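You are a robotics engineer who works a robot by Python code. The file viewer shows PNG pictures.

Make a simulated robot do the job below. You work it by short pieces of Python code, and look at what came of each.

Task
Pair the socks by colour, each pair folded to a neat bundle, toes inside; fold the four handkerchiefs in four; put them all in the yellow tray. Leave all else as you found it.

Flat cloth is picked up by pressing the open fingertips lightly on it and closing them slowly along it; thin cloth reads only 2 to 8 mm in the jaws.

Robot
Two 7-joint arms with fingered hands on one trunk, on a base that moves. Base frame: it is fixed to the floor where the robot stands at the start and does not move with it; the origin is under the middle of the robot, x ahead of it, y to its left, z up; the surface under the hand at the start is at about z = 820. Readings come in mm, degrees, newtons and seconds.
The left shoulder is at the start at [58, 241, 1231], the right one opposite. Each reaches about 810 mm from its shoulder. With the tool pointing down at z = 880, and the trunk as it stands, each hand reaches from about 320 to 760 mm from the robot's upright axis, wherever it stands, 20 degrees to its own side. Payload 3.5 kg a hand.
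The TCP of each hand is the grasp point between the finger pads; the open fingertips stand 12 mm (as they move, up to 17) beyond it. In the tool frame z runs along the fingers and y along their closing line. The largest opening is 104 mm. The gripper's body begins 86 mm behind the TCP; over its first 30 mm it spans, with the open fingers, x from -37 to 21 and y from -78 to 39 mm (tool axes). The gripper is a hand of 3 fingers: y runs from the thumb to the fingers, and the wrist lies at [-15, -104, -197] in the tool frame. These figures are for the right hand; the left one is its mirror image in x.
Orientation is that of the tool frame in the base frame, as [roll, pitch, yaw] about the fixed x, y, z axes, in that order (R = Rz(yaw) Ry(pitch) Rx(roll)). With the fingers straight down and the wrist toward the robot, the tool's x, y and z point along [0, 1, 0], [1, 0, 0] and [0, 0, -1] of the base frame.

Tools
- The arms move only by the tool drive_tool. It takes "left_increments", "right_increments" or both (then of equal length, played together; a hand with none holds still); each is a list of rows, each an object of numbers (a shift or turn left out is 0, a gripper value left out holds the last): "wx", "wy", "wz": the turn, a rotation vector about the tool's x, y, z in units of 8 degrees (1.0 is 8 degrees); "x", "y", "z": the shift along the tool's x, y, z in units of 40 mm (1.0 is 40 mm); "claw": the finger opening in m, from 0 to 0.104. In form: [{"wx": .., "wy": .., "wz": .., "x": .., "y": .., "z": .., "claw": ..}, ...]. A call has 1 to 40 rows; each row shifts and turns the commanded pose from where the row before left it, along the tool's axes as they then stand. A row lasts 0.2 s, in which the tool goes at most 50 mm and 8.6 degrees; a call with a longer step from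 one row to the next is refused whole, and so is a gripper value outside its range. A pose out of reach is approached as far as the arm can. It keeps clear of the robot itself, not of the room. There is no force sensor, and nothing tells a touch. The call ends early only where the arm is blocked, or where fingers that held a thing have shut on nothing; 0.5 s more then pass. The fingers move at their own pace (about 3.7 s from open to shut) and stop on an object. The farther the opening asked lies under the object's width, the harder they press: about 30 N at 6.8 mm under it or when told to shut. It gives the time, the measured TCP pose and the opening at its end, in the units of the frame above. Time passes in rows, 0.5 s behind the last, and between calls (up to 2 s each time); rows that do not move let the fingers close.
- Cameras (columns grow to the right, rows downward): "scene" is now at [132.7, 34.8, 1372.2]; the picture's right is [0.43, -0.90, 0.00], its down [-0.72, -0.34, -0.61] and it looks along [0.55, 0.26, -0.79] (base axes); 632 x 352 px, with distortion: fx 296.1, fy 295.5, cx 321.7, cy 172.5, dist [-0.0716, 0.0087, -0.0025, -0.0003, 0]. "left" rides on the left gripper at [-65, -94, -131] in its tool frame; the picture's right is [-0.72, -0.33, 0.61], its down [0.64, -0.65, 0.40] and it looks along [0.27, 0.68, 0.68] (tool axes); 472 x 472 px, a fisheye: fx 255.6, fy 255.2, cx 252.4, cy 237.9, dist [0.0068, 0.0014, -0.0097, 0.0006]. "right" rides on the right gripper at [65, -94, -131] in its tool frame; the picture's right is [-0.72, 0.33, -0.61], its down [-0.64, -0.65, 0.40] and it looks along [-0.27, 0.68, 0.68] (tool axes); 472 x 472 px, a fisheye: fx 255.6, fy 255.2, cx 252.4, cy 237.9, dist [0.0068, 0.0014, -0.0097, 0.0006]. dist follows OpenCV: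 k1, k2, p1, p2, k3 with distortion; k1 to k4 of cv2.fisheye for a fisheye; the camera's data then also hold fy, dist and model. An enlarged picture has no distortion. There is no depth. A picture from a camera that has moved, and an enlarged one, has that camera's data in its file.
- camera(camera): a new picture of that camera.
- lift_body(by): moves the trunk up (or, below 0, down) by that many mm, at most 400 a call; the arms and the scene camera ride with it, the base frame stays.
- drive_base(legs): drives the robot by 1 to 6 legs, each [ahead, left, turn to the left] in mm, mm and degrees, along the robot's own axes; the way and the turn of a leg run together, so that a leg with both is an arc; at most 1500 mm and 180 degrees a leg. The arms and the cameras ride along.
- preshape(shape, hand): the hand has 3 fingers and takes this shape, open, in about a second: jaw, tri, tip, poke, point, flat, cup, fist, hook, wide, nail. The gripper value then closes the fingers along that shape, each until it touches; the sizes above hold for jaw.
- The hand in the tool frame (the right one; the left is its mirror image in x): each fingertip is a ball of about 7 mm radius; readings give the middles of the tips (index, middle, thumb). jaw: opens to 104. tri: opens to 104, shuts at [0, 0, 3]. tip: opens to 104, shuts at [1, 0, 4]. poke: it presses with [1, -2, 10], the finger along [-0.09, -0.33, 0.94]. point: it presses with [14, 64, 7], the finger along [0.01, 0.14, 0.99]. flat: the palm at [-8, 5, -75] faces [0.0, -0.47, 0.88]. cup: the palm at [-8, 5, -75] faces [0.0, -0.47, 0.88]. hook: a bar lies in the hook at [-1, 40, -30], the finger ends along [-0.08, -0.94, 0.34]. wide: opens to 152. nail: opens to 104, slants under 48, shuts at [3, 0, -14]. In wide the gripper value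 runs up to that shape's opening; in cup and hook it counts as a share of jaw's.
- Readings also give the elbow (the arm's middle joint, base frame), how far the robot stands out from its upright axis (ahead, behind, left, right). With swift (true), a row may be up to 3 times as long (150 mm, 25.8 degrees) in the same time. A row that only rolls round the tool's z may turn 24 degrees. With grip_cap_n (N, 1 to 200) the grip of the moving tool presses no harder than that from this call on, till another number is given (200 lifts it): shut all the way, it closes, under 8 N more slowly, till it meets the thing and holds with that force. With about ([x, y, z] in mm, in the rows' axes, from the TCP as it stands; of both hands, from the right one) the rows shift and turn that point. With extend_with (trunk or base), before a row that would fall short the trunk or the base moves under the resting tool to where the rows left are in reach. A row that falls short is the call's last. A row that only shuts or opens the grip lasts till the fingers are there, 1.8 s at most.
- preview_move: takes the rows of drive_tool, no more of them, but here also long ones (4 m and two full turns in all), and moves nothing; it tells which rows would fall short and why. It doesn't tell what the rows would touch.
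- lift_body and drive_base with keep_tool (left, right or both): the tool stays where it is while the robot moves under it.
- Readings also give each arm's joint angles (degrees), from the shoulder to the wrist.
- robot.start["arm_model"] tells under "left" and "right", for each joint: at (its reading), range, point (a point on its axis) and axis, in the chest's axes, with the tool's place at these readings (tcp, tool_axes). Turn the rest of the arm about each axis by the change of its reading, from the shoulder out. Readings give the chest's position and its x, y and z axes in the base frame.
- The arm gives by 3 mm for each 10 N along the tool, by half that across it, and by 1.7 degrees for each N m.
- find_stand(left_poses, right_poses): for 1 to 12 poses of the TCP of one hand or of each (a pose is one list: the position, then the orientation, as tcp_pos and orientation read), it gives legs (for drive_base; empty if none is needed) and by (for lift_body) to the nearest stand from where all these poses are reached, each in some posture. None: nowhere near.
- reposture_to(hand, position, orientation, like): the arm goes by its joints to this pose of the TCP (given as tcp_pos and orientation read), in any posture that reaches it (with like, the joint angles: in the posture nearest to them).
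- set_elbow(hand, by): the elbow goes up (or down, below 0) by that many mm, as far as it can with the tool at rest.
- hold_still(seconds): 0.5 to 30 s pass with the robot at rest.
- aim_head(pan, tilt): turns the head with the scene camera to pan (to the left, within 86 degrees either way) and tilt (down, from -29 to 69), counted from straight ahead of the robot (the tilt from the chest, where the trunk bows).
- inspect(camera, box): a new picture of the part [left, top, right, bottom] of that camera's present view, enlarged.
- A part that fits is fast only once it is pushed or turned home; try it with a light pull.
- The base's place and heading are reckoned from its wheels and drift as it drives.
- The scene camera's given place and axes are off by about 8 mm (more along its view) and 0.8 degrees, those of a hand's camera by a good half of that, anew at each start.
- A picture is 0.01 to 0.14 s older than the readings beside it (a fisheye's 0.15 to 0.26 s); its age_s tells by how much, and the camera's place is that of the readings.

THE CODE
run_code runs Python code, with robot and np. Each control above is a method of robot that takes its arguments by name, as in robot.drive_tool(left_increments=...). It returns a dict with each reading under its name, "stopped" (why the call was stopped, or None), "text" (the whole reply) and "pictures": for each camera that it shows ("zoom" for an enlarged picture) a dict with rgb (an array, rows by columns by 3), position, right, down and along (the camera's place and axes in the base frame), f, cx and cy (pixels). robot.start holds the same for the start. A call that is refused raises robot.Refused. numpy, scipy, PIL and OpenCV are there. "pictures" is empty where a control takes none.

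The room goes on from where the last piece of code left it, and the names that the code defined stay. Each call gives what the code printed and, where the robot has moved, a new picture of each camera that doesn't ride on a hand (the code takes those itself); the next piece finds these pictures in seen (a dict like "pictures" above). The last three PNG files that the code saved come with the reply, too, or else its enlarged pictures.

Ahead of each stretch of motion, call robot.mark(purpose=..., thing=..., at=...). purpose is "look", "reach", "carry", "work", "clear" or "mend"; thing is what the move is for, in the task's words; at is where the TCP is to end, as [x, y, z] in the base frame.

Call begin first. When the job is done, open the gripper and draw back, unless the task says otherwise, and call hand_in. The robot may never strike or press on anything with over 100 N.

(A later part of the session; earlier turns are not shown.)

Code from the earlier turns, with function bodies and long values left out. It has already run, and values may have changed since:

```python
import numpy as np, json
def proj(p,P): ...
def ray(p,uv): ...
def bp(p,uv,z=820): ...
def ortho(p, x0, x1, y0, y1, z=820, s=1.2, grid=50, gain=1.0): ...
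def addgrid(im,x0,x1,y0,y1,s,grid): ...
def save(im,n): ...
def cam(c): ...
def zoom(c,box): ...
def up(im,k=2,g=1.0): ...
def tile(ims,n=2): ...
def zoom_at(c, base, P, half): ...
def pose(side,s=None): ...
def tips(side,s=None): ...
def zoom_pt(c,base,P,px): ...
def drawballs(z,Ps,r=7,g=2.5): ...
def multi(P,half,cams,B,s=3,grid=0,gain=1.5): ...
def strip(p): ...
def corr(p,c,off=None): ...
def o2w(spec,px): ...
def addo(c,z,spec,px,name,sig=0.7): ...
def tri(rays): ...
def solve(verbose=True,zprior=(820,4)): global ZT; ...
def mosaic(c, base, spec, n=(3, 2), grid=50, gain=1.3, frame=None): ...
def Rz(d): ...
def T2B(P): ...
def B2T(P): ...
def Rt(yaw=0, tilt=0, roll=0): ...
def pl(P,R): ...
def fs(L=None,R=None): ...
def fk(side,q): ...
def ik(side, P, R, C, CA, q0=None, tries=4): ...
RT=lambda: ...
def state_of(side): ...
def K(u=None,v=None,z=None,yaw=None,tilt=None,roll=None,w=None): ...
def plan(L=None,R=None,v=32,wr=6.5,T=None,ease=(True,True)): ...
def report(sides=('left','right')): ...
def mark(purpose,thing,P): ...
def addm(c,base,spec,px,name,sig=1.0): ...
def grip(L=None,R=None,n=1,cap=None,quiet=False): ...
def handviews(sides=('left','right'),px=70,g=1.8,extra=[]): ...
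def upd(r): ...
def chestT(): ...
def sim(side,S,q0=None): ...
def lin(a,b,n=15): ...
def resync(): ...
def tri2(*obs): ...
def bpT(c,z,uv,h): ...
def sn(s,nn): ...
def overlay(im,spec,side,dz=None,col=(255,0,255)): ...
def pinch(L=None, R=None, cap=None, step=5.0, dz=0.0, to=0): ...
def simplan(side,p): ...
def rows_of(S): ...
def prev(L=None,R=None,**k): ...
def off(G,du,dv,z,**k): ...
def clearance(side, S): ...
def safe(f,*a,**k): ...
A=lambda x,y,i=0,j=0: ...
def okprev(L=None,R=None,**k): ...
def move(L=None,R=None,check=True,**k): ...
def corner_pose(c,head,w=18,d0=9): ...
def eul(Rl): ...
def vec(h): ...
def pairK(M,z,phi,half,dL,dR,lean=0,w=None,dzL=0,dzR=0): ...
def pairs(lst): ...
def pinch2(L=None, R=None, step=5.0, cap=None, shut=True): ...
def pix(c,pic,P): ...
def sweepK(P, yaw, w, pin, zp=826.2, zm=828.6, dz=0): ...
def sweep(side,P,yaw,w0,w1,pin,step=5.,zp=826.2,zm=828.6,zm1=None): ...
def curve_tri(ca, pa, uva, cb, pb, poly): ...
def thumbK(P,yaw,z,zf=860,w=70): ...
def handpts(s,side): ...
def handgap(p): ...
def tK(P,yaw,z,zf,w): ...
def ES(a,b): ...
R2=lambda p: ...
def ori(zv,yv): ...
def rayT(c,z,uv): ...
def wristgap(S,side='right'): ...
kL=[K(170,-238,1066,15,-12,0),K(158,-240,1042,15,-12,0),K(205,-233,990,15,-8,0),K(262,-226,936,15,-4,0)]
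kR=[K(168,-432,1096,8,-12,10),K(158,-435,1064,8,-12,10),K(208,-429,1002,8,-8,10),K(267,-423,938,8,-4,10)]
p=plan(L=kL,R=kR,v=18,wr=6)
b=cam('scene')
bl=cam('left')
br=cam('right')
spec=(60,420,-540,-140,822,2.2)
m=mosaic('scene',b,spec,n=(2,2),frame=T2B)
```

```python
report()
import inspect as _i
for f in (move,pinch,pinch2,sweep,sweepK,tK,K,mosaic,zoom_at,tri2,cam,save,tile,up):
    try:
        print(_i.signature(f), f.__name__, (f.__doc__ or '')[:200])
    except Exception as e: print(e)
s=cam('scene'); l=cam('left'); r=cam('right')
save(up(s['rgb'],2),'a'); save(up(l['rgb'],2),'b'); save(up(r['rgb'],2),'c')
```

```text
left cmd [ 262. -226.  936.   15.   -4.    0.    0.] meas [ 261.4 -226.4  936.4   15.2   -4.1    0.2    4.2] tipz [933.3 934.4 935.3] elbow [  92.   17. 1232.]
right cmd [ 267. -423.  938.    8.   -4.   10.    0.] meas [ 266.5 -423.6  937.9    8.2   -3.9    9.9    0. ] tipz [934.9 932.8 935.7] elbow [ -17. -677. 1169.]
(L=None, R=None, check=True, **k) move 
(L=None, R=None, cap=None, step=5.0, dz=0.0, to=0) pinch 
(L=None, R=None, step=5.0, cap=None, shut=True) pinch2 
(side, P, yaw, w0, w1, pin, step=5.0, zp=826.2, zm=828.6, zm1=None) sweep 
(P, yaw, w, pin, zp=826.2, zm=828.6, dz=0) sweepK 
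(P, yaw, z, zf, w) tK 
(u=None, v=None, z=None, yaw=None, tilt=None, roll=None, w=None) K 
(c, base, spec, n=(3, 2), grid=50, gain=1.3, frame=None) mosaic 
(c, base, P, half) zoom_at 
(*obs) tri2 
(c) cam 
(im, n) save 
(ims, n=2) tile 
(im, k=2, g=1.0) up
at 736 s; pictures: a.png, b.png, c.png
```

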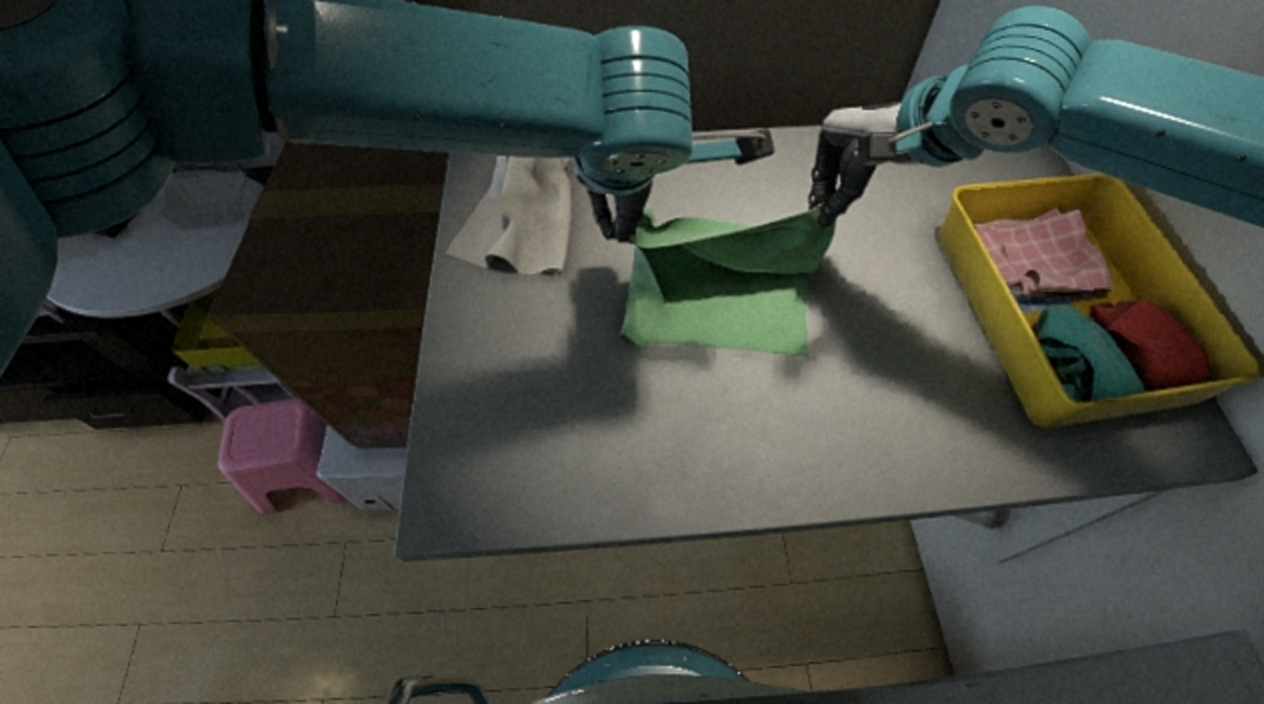

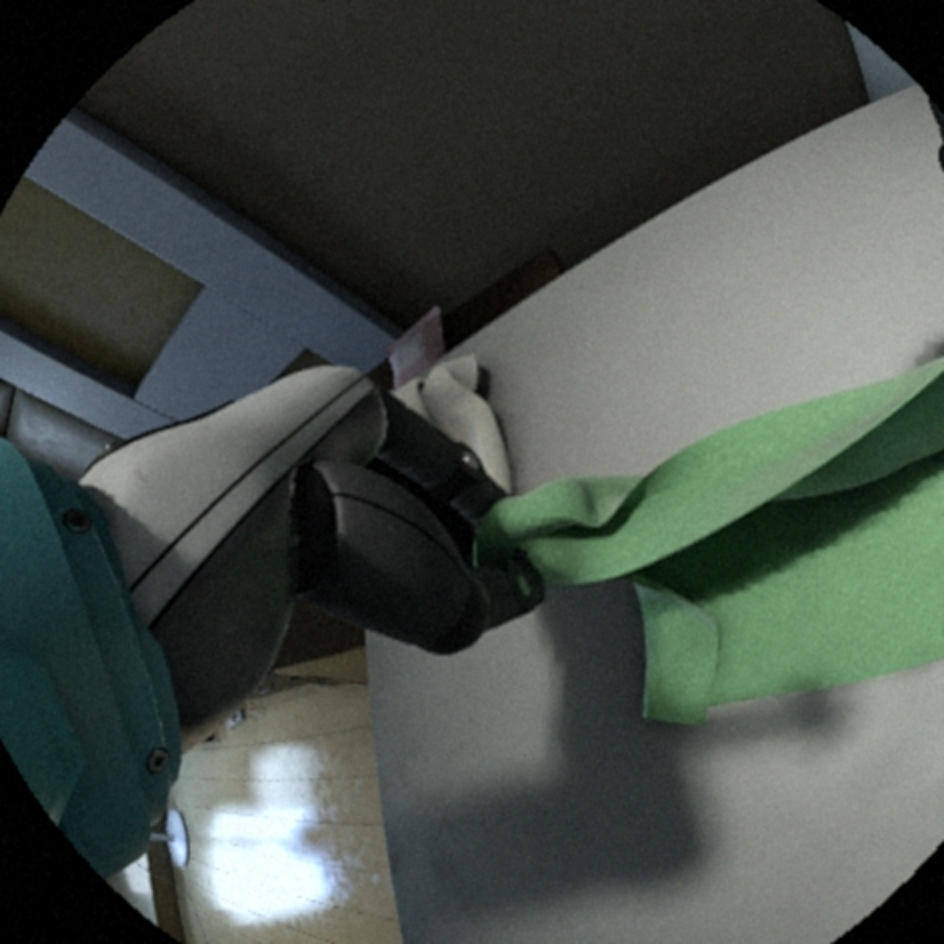

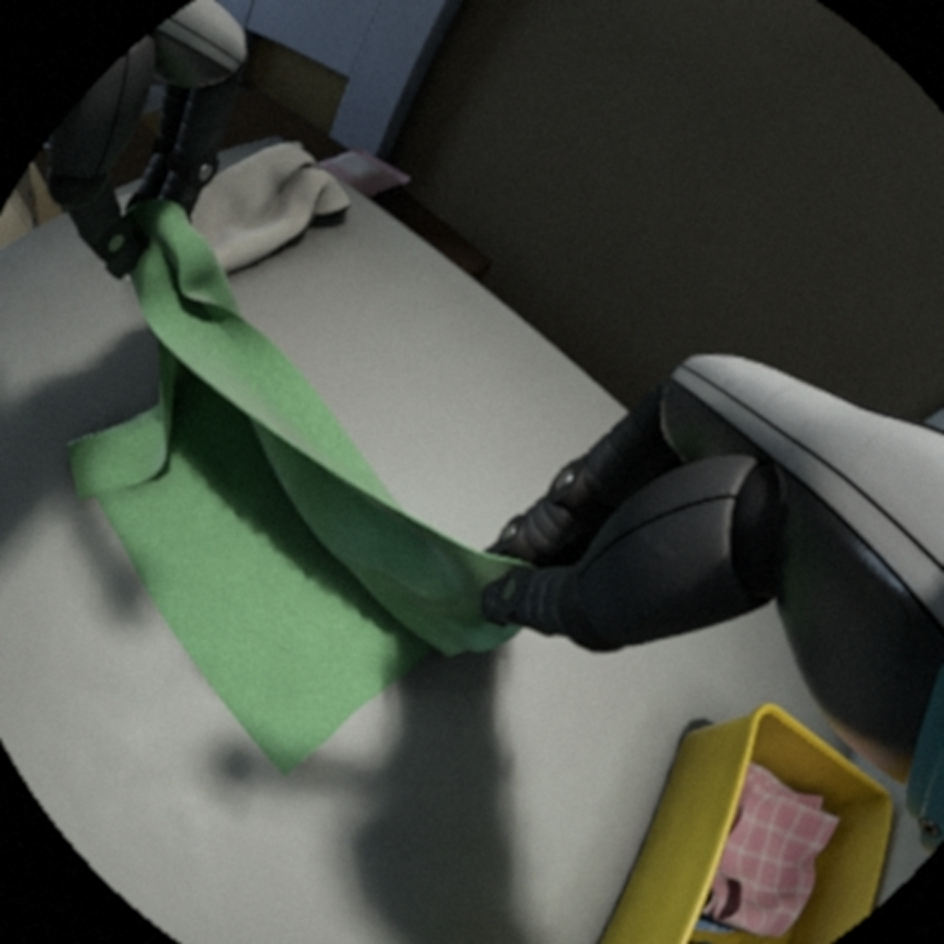

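```python
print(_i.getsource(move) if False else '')
def pairK(c,H,z,sp,yl,yr,tl=0,tr=0,rl=0,rr=0,dzl=0):
    r=np.array([np.sin(np.radians(H)),-np.cos(np.radians(H))]); c=np.array(c,float)
    a=c-r*sp/2; b=c+r*sp/2
    return K(a[0],a[1],z+dzl,yl,tl,rl),K(b[0],b[1],z,yr,tr,rr)
def pairs(lst):
    x=[pairK(*p) for p in lst]
    return [a for a,b in x],[b for a,b in x]
for H,cc in ((80,(182,-400)),(70,(180,-390)),(90,(180,-405))):
    Lk,Rk=pairs([((238,-333),8,1005,198,8,15,-4,-4,0,10),((212,-358),32,1062,198,-5,38,-4,-4,0,10),((194,-380),(32+H)/2,1070,198,-10,(38+H)/2,-4,-4,0,10),(cc,H,1068,198,H-90,H,-4,-4,0,10)])
    d=np.array([np.cos(np.radians(H)),np.sin(np.radians(H))])
    L2,R2_=pairs([(np.array(cc)+d*s_,H,z_,198,H-90,H,-4,0,0,10) for s_,z_ in ((20,1030),(80,965),(150,895),(215,845))])
    print(H); 
    try:
        print(prev(L=Lk+L2,R=Rk+R2_))
        print(handgap(plan(L=Lk+L2,R=Rk+R2_)), wristgap(plan(R=Rk+R2_)['right'][1]))
    except Exception as e: print('ERR',str(e)[:600])
```

```text
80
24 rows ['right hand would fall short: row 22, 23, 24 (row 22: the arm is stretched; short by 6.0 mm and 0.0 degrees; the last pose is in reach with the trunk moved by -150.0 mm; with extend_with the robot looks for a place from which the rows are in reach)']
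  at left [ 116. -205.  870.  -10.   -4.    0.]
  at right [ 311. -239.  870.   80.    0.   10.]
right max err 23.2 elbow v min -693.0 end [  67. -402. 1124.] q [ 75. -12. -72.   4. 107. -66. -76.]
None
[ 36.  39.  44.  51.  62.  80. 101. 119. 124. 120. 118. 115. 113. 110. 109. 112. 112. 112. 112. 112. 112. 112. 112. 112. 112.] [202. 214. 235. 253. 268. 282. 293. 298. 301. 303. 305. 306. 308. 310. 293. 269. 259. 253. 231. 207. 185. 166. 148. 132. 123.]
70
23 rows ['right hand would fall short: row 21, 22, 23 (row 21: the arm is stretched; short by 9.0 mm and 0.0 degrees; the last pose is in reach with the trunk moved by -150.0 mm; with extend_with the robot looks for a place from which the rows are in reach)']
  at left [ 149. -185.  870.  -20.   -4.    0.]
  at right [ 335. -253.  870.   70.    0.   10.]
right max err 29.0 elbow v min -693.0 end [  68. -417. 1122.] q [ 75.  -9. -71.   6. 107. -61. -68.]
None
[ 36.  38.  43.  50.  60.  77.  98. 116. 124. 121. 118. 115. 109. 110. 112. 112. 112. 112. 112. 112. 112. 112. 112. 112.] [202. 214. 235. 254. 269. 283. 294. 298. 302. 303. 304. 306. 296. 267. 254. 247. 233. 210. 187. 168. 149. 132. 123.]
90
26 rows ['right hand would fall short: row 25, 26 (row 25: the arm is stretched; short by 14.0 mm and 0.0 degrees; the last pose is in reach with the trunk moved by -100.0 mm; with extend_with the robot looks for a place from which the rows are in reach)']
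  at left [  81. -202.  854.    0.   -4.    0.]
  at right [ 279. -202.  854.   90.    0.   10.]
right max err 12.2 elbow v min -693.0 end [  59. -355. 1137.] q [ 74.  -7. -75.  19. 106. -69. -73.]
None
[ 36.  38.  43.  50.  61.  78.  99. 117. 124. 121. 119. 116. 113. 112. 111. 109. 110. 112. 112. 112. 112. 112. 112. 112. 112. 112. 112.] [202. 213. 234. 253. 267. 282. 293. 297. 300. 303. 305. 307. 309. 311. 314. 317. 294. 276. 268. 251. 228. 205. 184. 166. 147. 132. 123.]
at 736 s; pictures: scene
```

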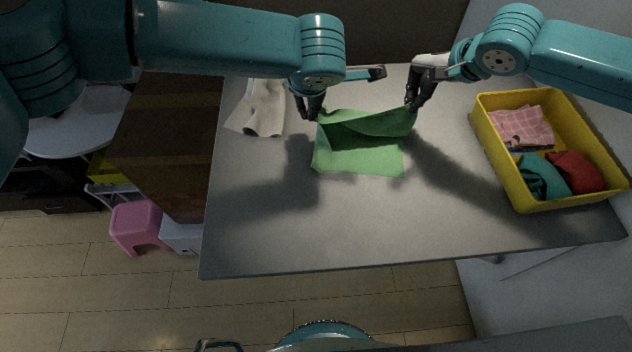

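```python
for H,cc,lag,tr,rr in ((85,(172,-410),15,10,0),(85,(172,-420),20,15,0),(90,(175,-420),20,12,0)):
    Lk,Rk=pairs([((238,-333),8,1005,198,8,15,-4,-4,0,10),((210,-360),32,1062,198,-5,36,-4,-4,0,8),((190,-390),(32+H)/2,1070,198,-8,(36+H)/2,-4,-4,0,6),(cc,H,1068,198,H-90,H-5,-4,-4,0,5)])
    d=np.array([np.cos(np.radians(H)),np.sin(np.radians(H))])
    L2,R2_=pairs([(np.array(cc)+d*s_,H,z_,198,H-90,H-5-(lag-5)*f,-4,tr*f,0,5+(rr-5)*f) for s_,z_,f in ((20,1030,.1),(80,965,.4),(150,895,.8),(225,840,1))])
    print(H); 
    try:
        print(prev(L=Lk+L2,R=Rk+R2_))
        print(handgap(plan(L=Lk+L2,R=Rk+R2_)).min(), wristgap(plan(R=Rk+R2_)['right'][1]).min())
    except Exception as e: print('ERR',str(e)[:600])
```

```text
85
25 rows ['every row is in reach']
right max err 0.4 elbow v min -693.0 end [  50. -502. 1087.] q [ 66.  15. -79.  60.  93. -38. -42.]
None
36.0 105.0
85
25 rows ['every row is in reach']
right max err 0.4 elbow v min -693.0 end [  38. -528. 1077.] q [ 63.  20. -79.  67.  91. -30. -37.]
None
36.0 94.0
90
25 rows ['left hand would fall short: row 14 (row 14: joint 2 at its end (1 is at the shoulder); short by 12.0 mm and 1.0 degrees; another posture of the arm reaches the last pose; with extend_with the robot looks for a place from which the rows are in reach)']
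  at left [  76. -420. 1068.   -0.   -4.    0.]
  at right [ 274. -421. 1068.   85.   -4.    5.]
right max err 0.4 elbow v min -693.0 end [  42. -521. 1081.] q [ 65.  18. -80.  67.  91. -35. -39.]
None
36.0 101.0
at 736 s; pictures: scene
```

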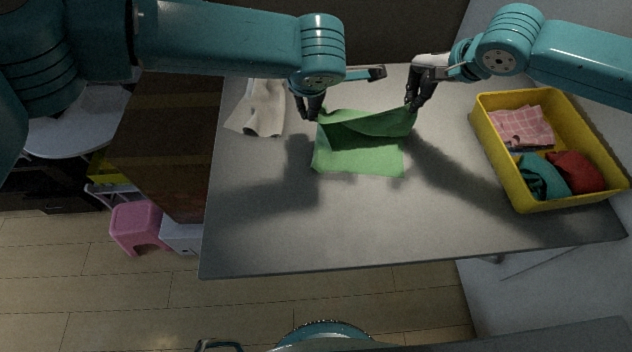

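```python
H=85; cc=(176,-406)
Lk,Rk=pairs([((240,-333),8,1005,198,8,15,-4,-4,0,10),((212,-360),32,1062,198,-5,36,-4,-4,0,8),((192,-386),58,1070,198,-10,60,-4,-4,0,6),(cc,H,1068,198,-12,H-5,-4,-4,0,5)])
mark('carry','green handkerchief',[176,-406,1068])
move(L=Lk,R=Rk,v=110,wr=30)
report()
s=cam('scene'); l=cam('left'); r=cam('right')
save(up(s['rgb'],2),'a'); save(up(l['rgb'],2),'b'); save(up(r['rgb'],2),'c')
```

```text
t 739.8 rows 18
left cmd [  77.4 -397.4 1068.   -12.    -4.     0.     0. ] meas [  79.1 -397.9 1069.2  -11.5   -3.8    0.2    4.2] tipz [1064.8 1066.7 1069.2] elbow [  58.  -94. 1299.]
right cmd [ 274.6 -414.6 1068.    80.    -4.     5.     0. ] meas [ 273.1 -415.1 1067.8   80.3   -3.8    4.9    0. ] tipz [1063.5 1063.6 1064.5] elbow [  39. -623. 1216.]
left cmd [  77.4 -397.4 1068.   -12.    -4.     0.     0. ] meas [  79.1 -397.9 1069.2  -11.5   -3.8    0.2    4.2] tipz [1064.8 1066.7 1069.2] elbow [  58.  -94. 1299.]
right cmd [ 274.6 -414.6 1068.    80.    -4.     5.     0. ] meas [ 273.1 -415.1 1067.8   80.3   -3.8    4.9    0. ] tipz [1063.5 1063.6 1064.5] elbow [  39. -623. 1216.]
at 740 s; pictures: scene, a.png, b.png, c.png
```

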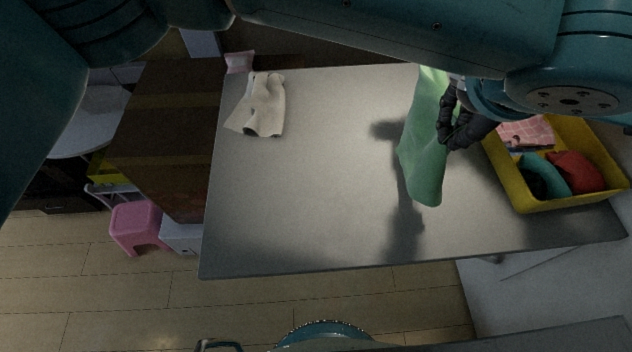

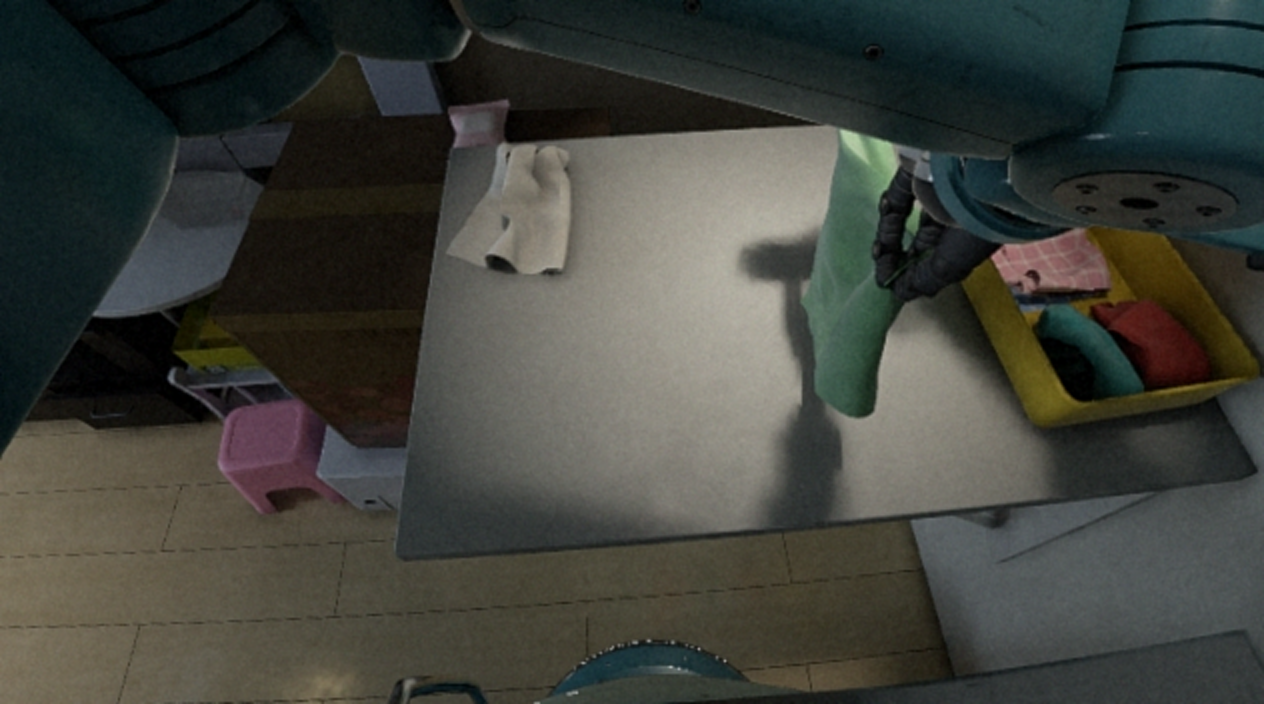

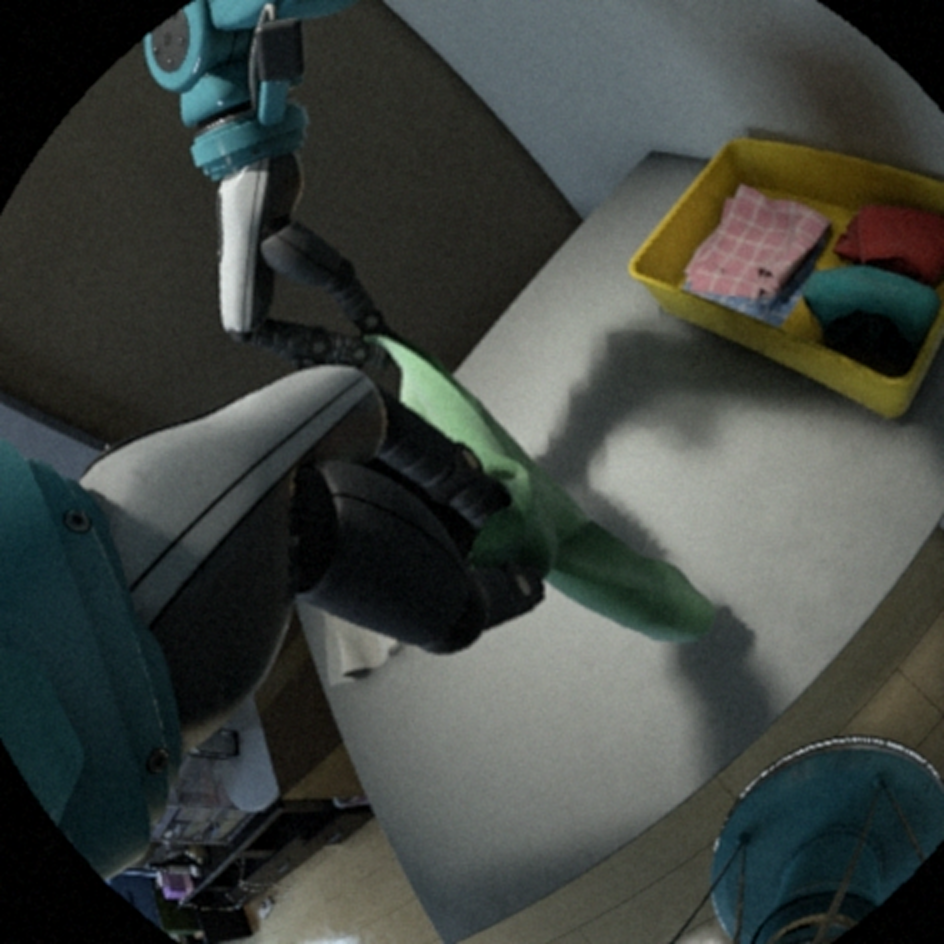

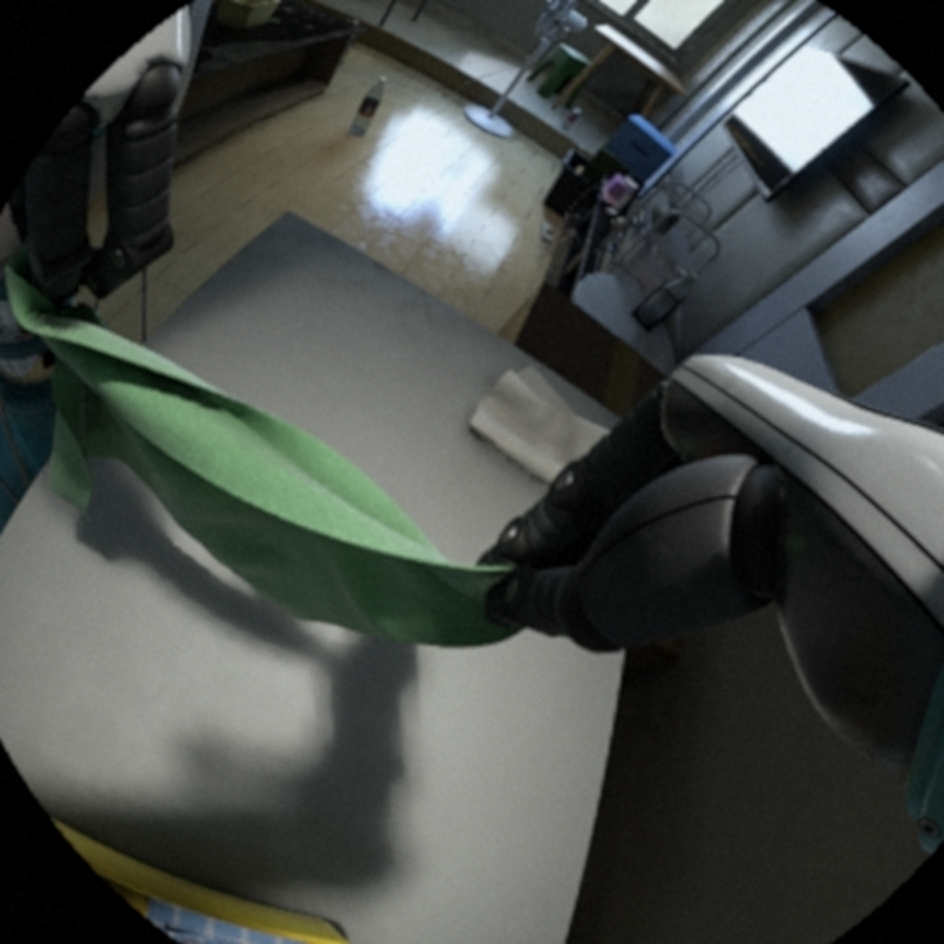

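```python
d=np.array([np.cos(np.radians(H)),np.sin(np.radians(H))])
L2,R2_=pairs([(np.array(cc)+d*s_,H,z_,199,-12+5*f,H-5-8*f,-4+4*f,-4+14*f,0,5-5*f) for s_,z_,f in ((18,1035,.1),(78,968,.4),(150,900,.8),(205,856,1))])
mark('work','green handkerchief',[194,-200,856])
move(L=L2,R=R2_,v=110,wr=30)
s=cam('scene'); l=cam('left'); r=cam('right')
save(up(s['rgb'],2),'a'); save(up(l['rgb'],2),'b'); save(up(r['rgb'],2),'c')
```

```text
t 743.2 rows 12
left cmd [  94.7 -193.1  856.    -7.     0.     0.     0. ] meas [  94.1 -193.8  856.3   -6.7   -0.1   -0.1    4.2] tipz [852.8 854.2 856.1] elbow [  61.   98. 1117.]
right cmd [ 293.  -210.5  856.    72.    10.     0.     0. ] meas [ 292.9 -209.4  855.6   72.3    9.8   -0.     0. ] tipz [852.1 853.  851.4] elbow [  51. -512. 1094.]
at 743 s; pictures: scene, a.png, b.png, c.png
```

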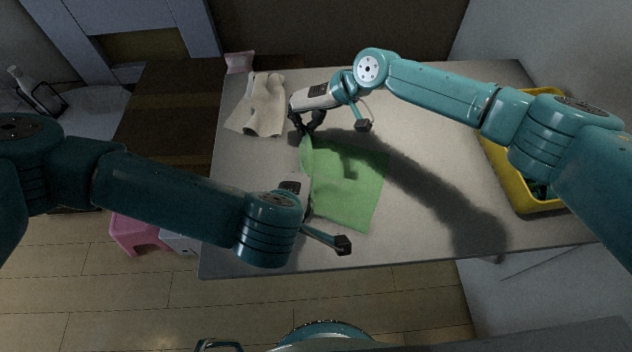

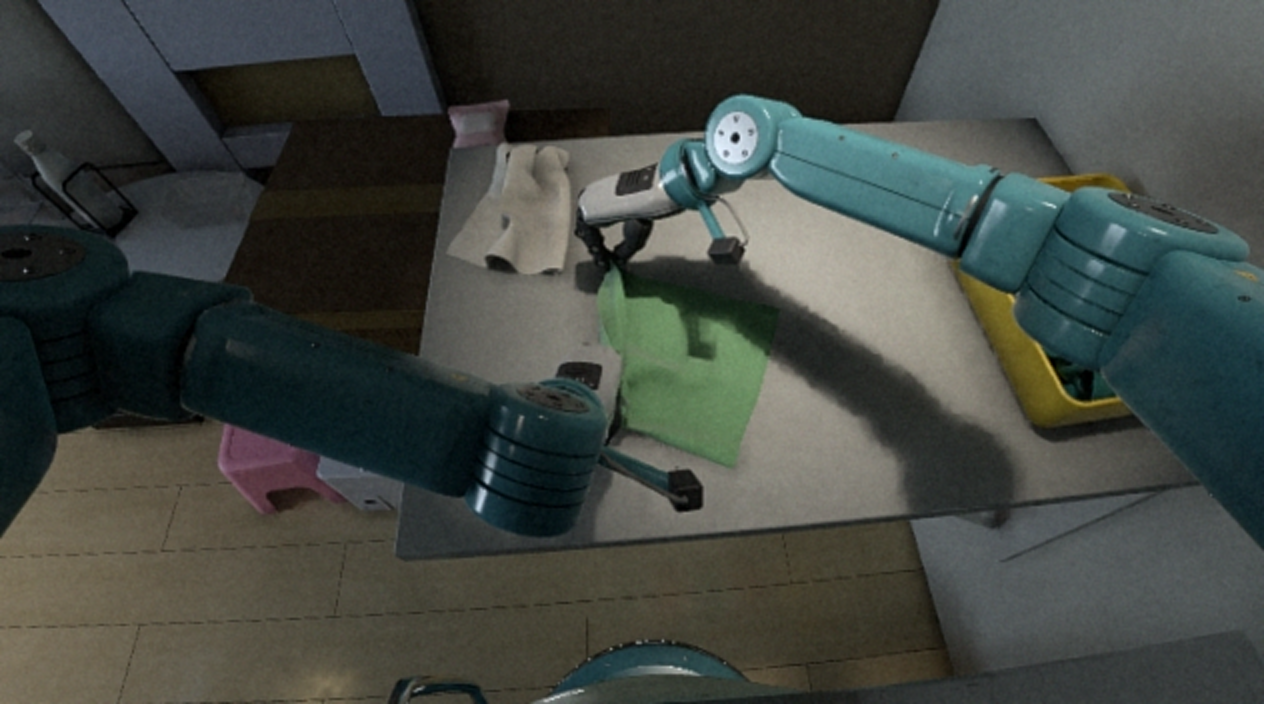

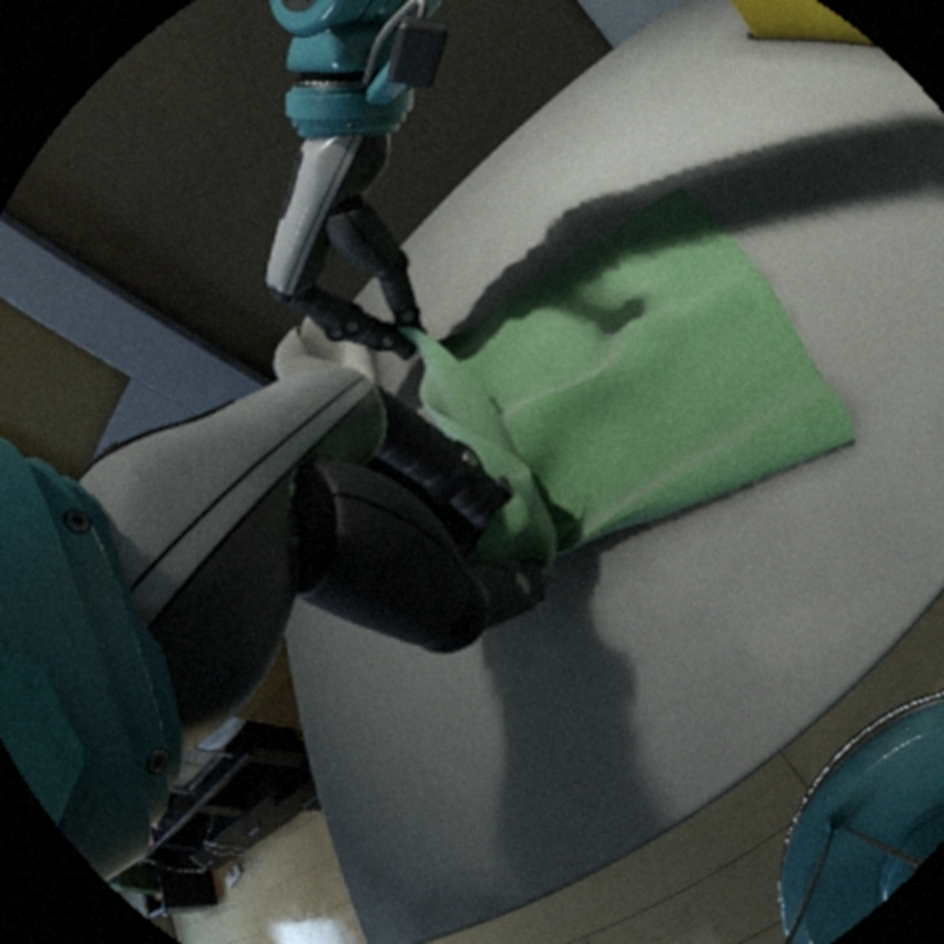

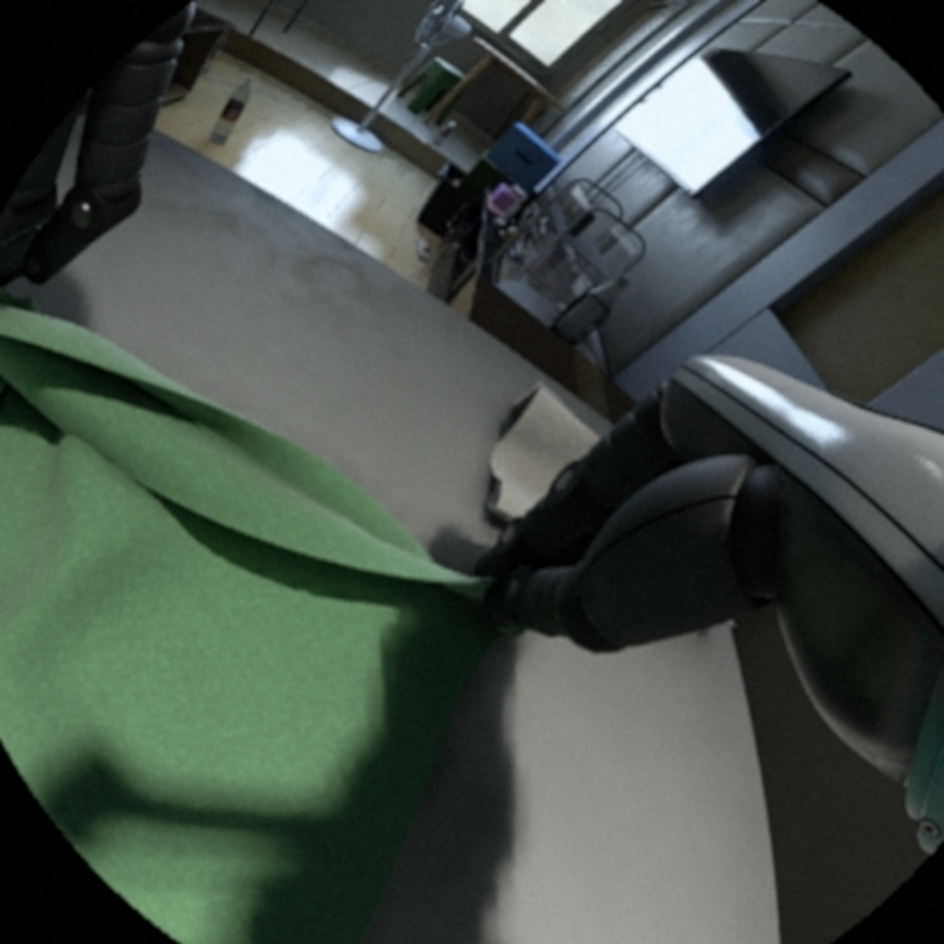

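```python
m=mosaic('scene',s,(0,360,-480,-120,823,2.6),n=(2,2),frame=T2B,gain=1.4,grid=50)
save(m,'a')
m=mosaic('left',l,(0,360,-480,-120,823,2.6),n=(2,2),frame=T2B,gain=1.4,grid=50)
save(m,'b')
z=robot.inspect(camera='right',box=[0,110,270,380])['pictures']['zoom']; save(up(z['rgb'],2,1.4),'c')
print(bpT('scene',s,(735/2,465/2),823),bpT('scene',s,(779/2,309/2),823),bpT('left',l,(854/2,440/2),823),bpT('left',l,(682/2,190/2),823))
```

```text
[[  59.9 -316.8  823. ]] [[ 235.2 -395.3  823. ]] [[  55.9 -311.1  823. ]] [[ 229.7 -391.   823. ]]
at 743 s; pictures: a.png, b.png, c.png
```

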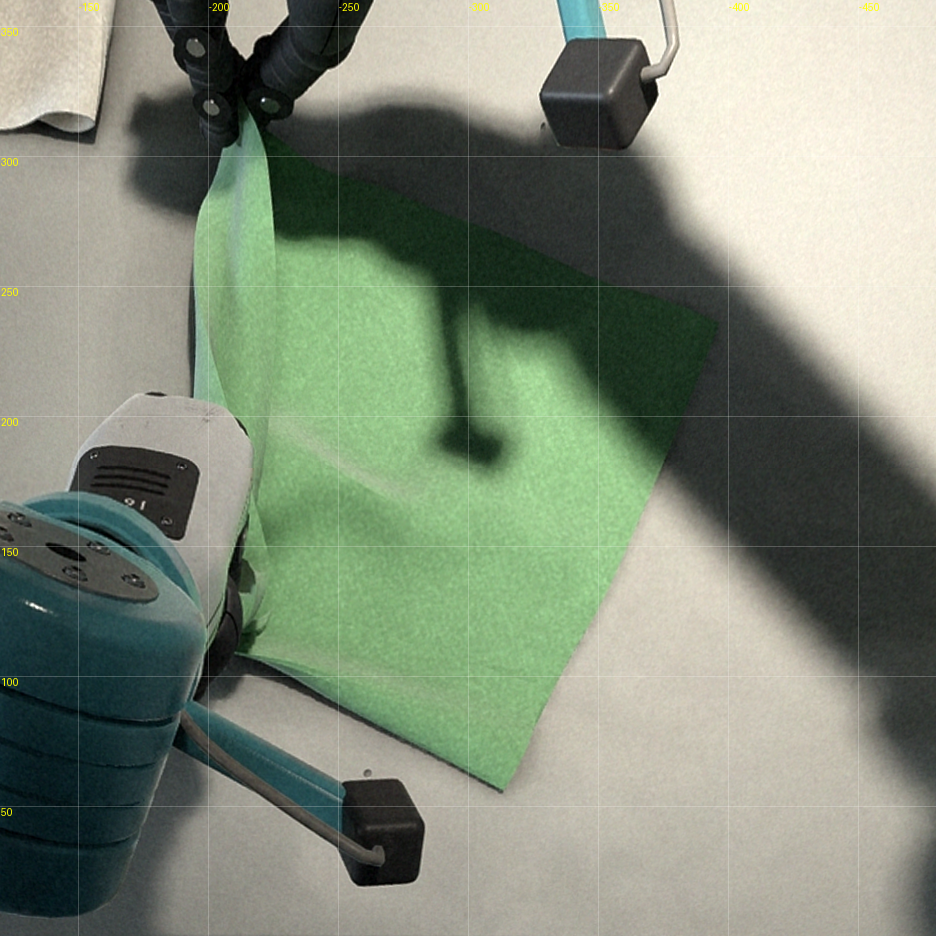

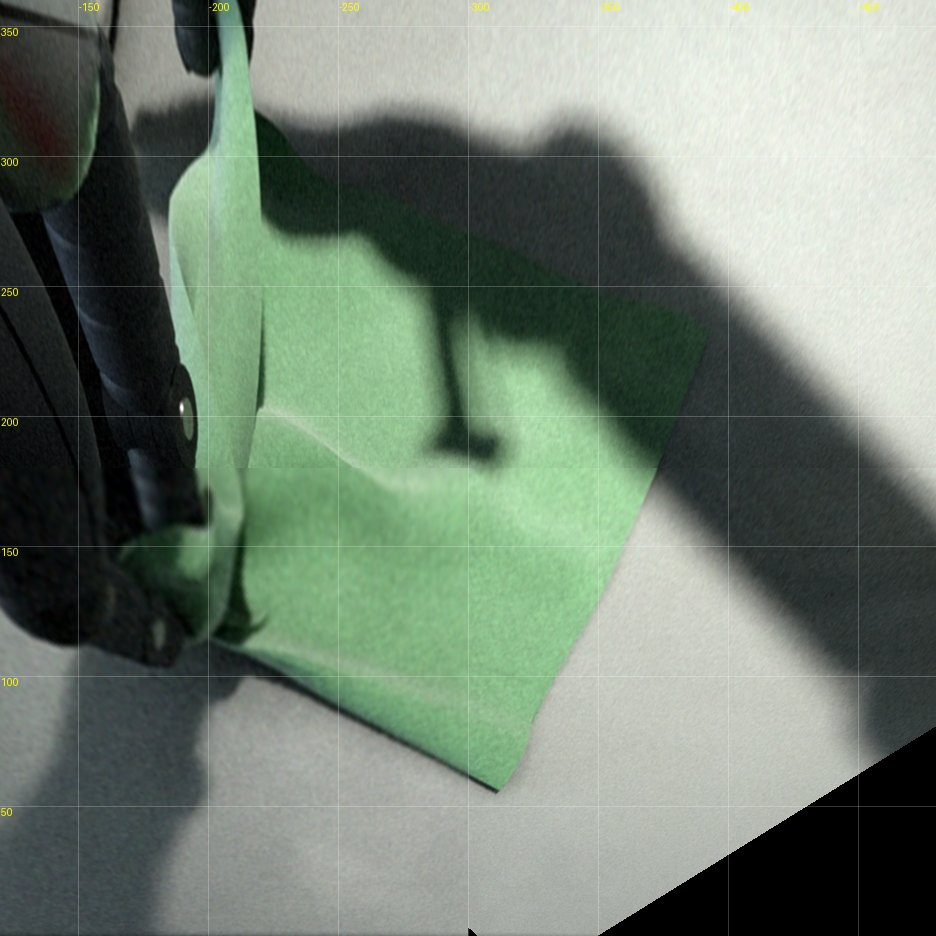

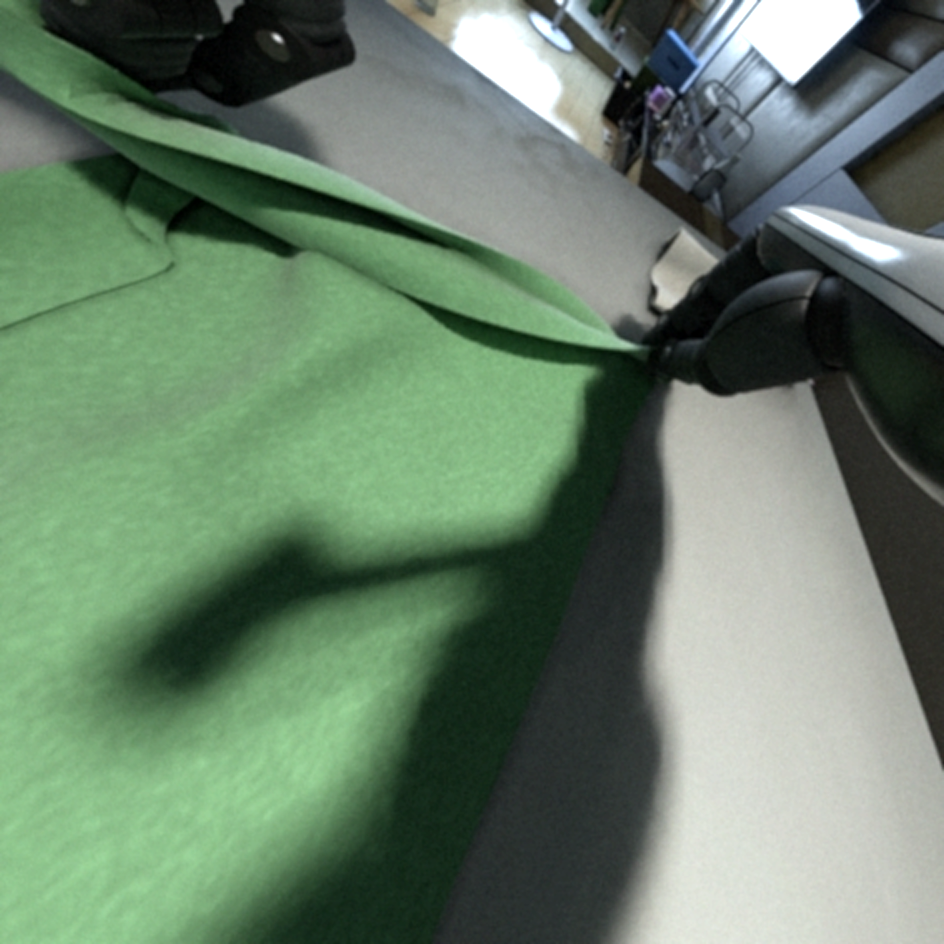

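```python
z1=robot.inspect(camera='right',box=[0,120,110,230])['pictures']['zoom']; save(up(z1['rgb'],2,1.7),'a')
z2=robot.inspect(camera='left',box=[220,150,440,370])['pictures']['zoom']; save(up(z2['rgb'],2,1.4),'b')
z3=robot.inspect(camera='right',box=[0,170,160,330])['pictures']['zoom']; save(up(z3['rgb'],2,1.4),'c')
```

```text
at 743 s; pictures: a.png, b.png, c.png
```

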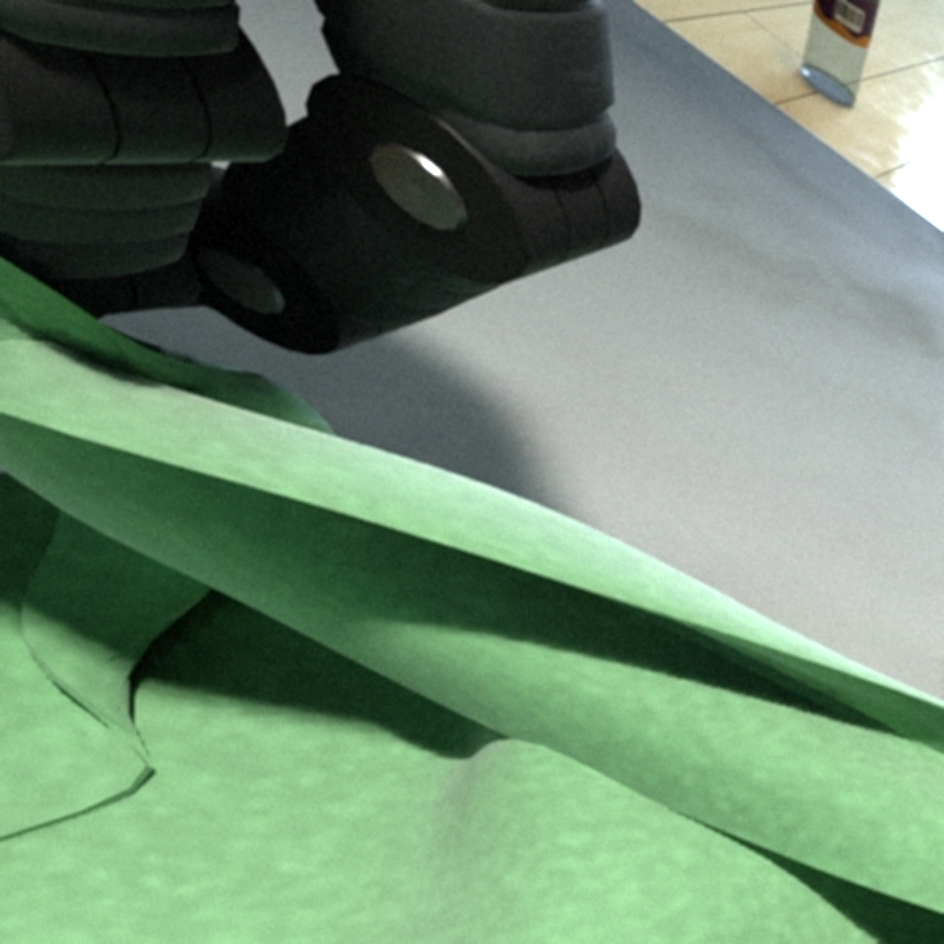

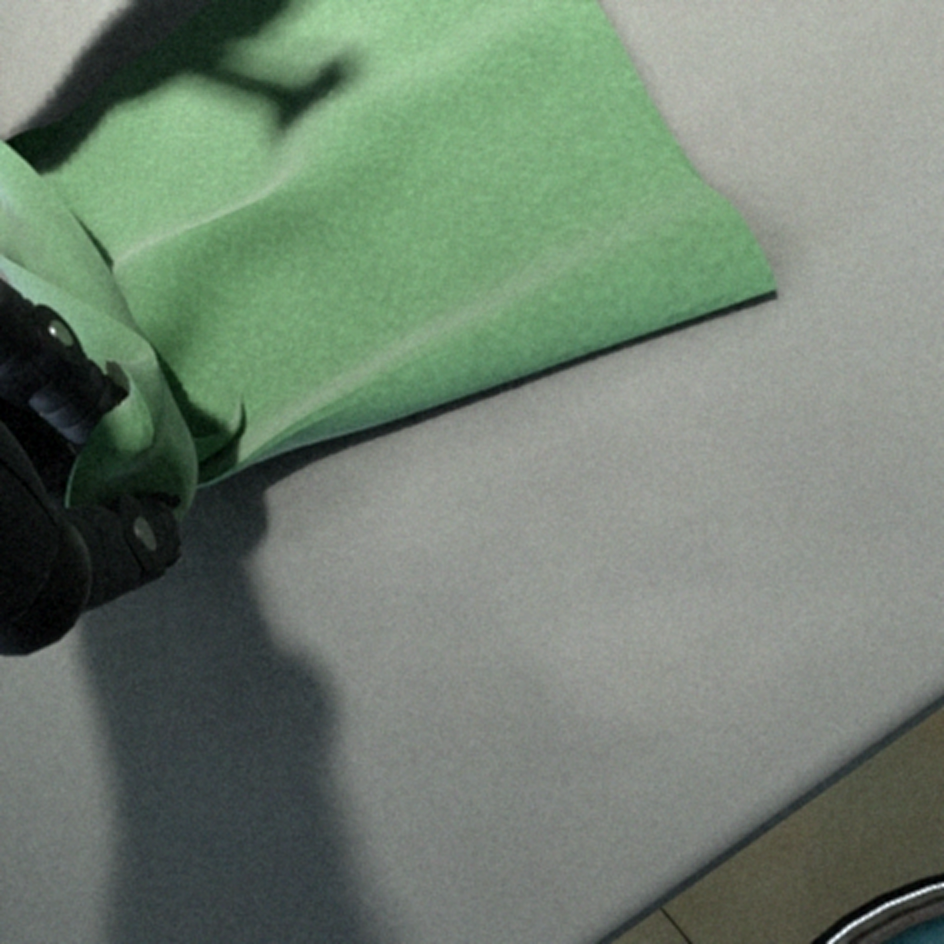

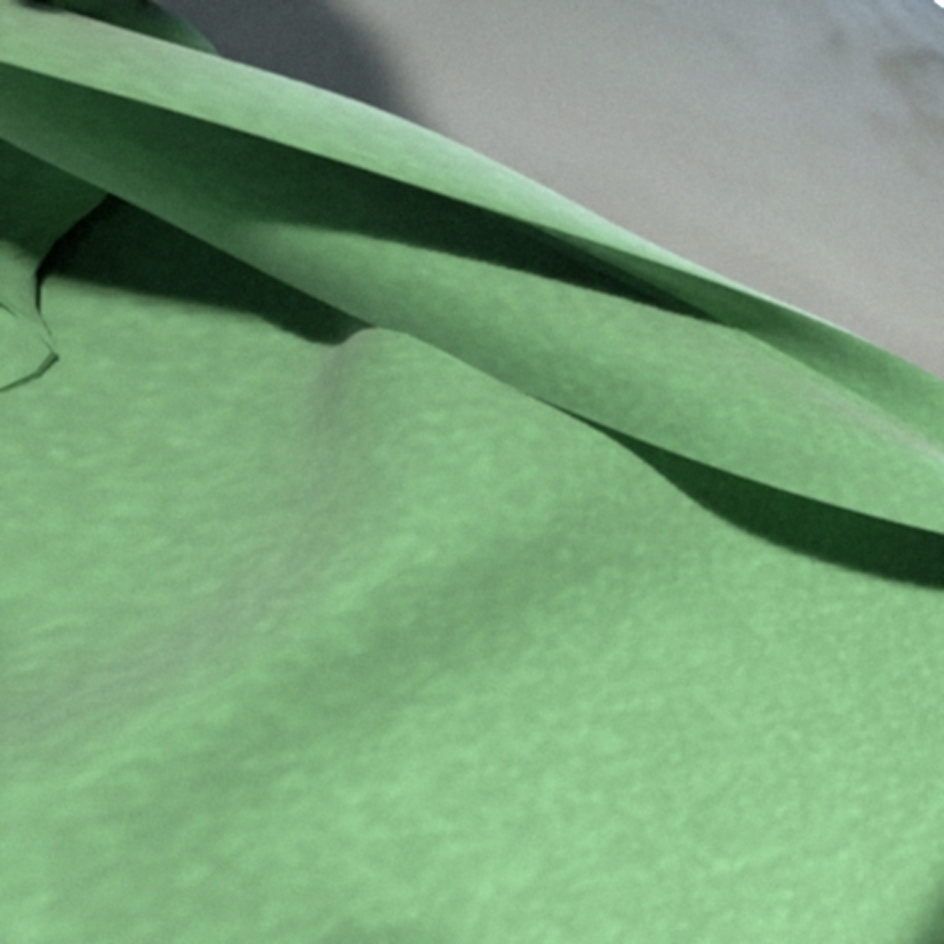

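```python
z2=robot.inspect(camera='left',box=[215,215,315,315])['pictures']['zoom']; save(up(z2['rgb'],2,1.9),'a')
z3=robot.inspect(camera='left',box=[190,150,310,270])['pictures']['zoom']; save(up(z3['rgb'],2,1.4),'b')
z4=robot.inspect(camera='scene',box=[280,120,400,240])['pictures']['zoom']; save(up(z4['rgb'],2,1.4),'c')
```

```text
at 743 s; pictures: a.png, b.png, c.png
```

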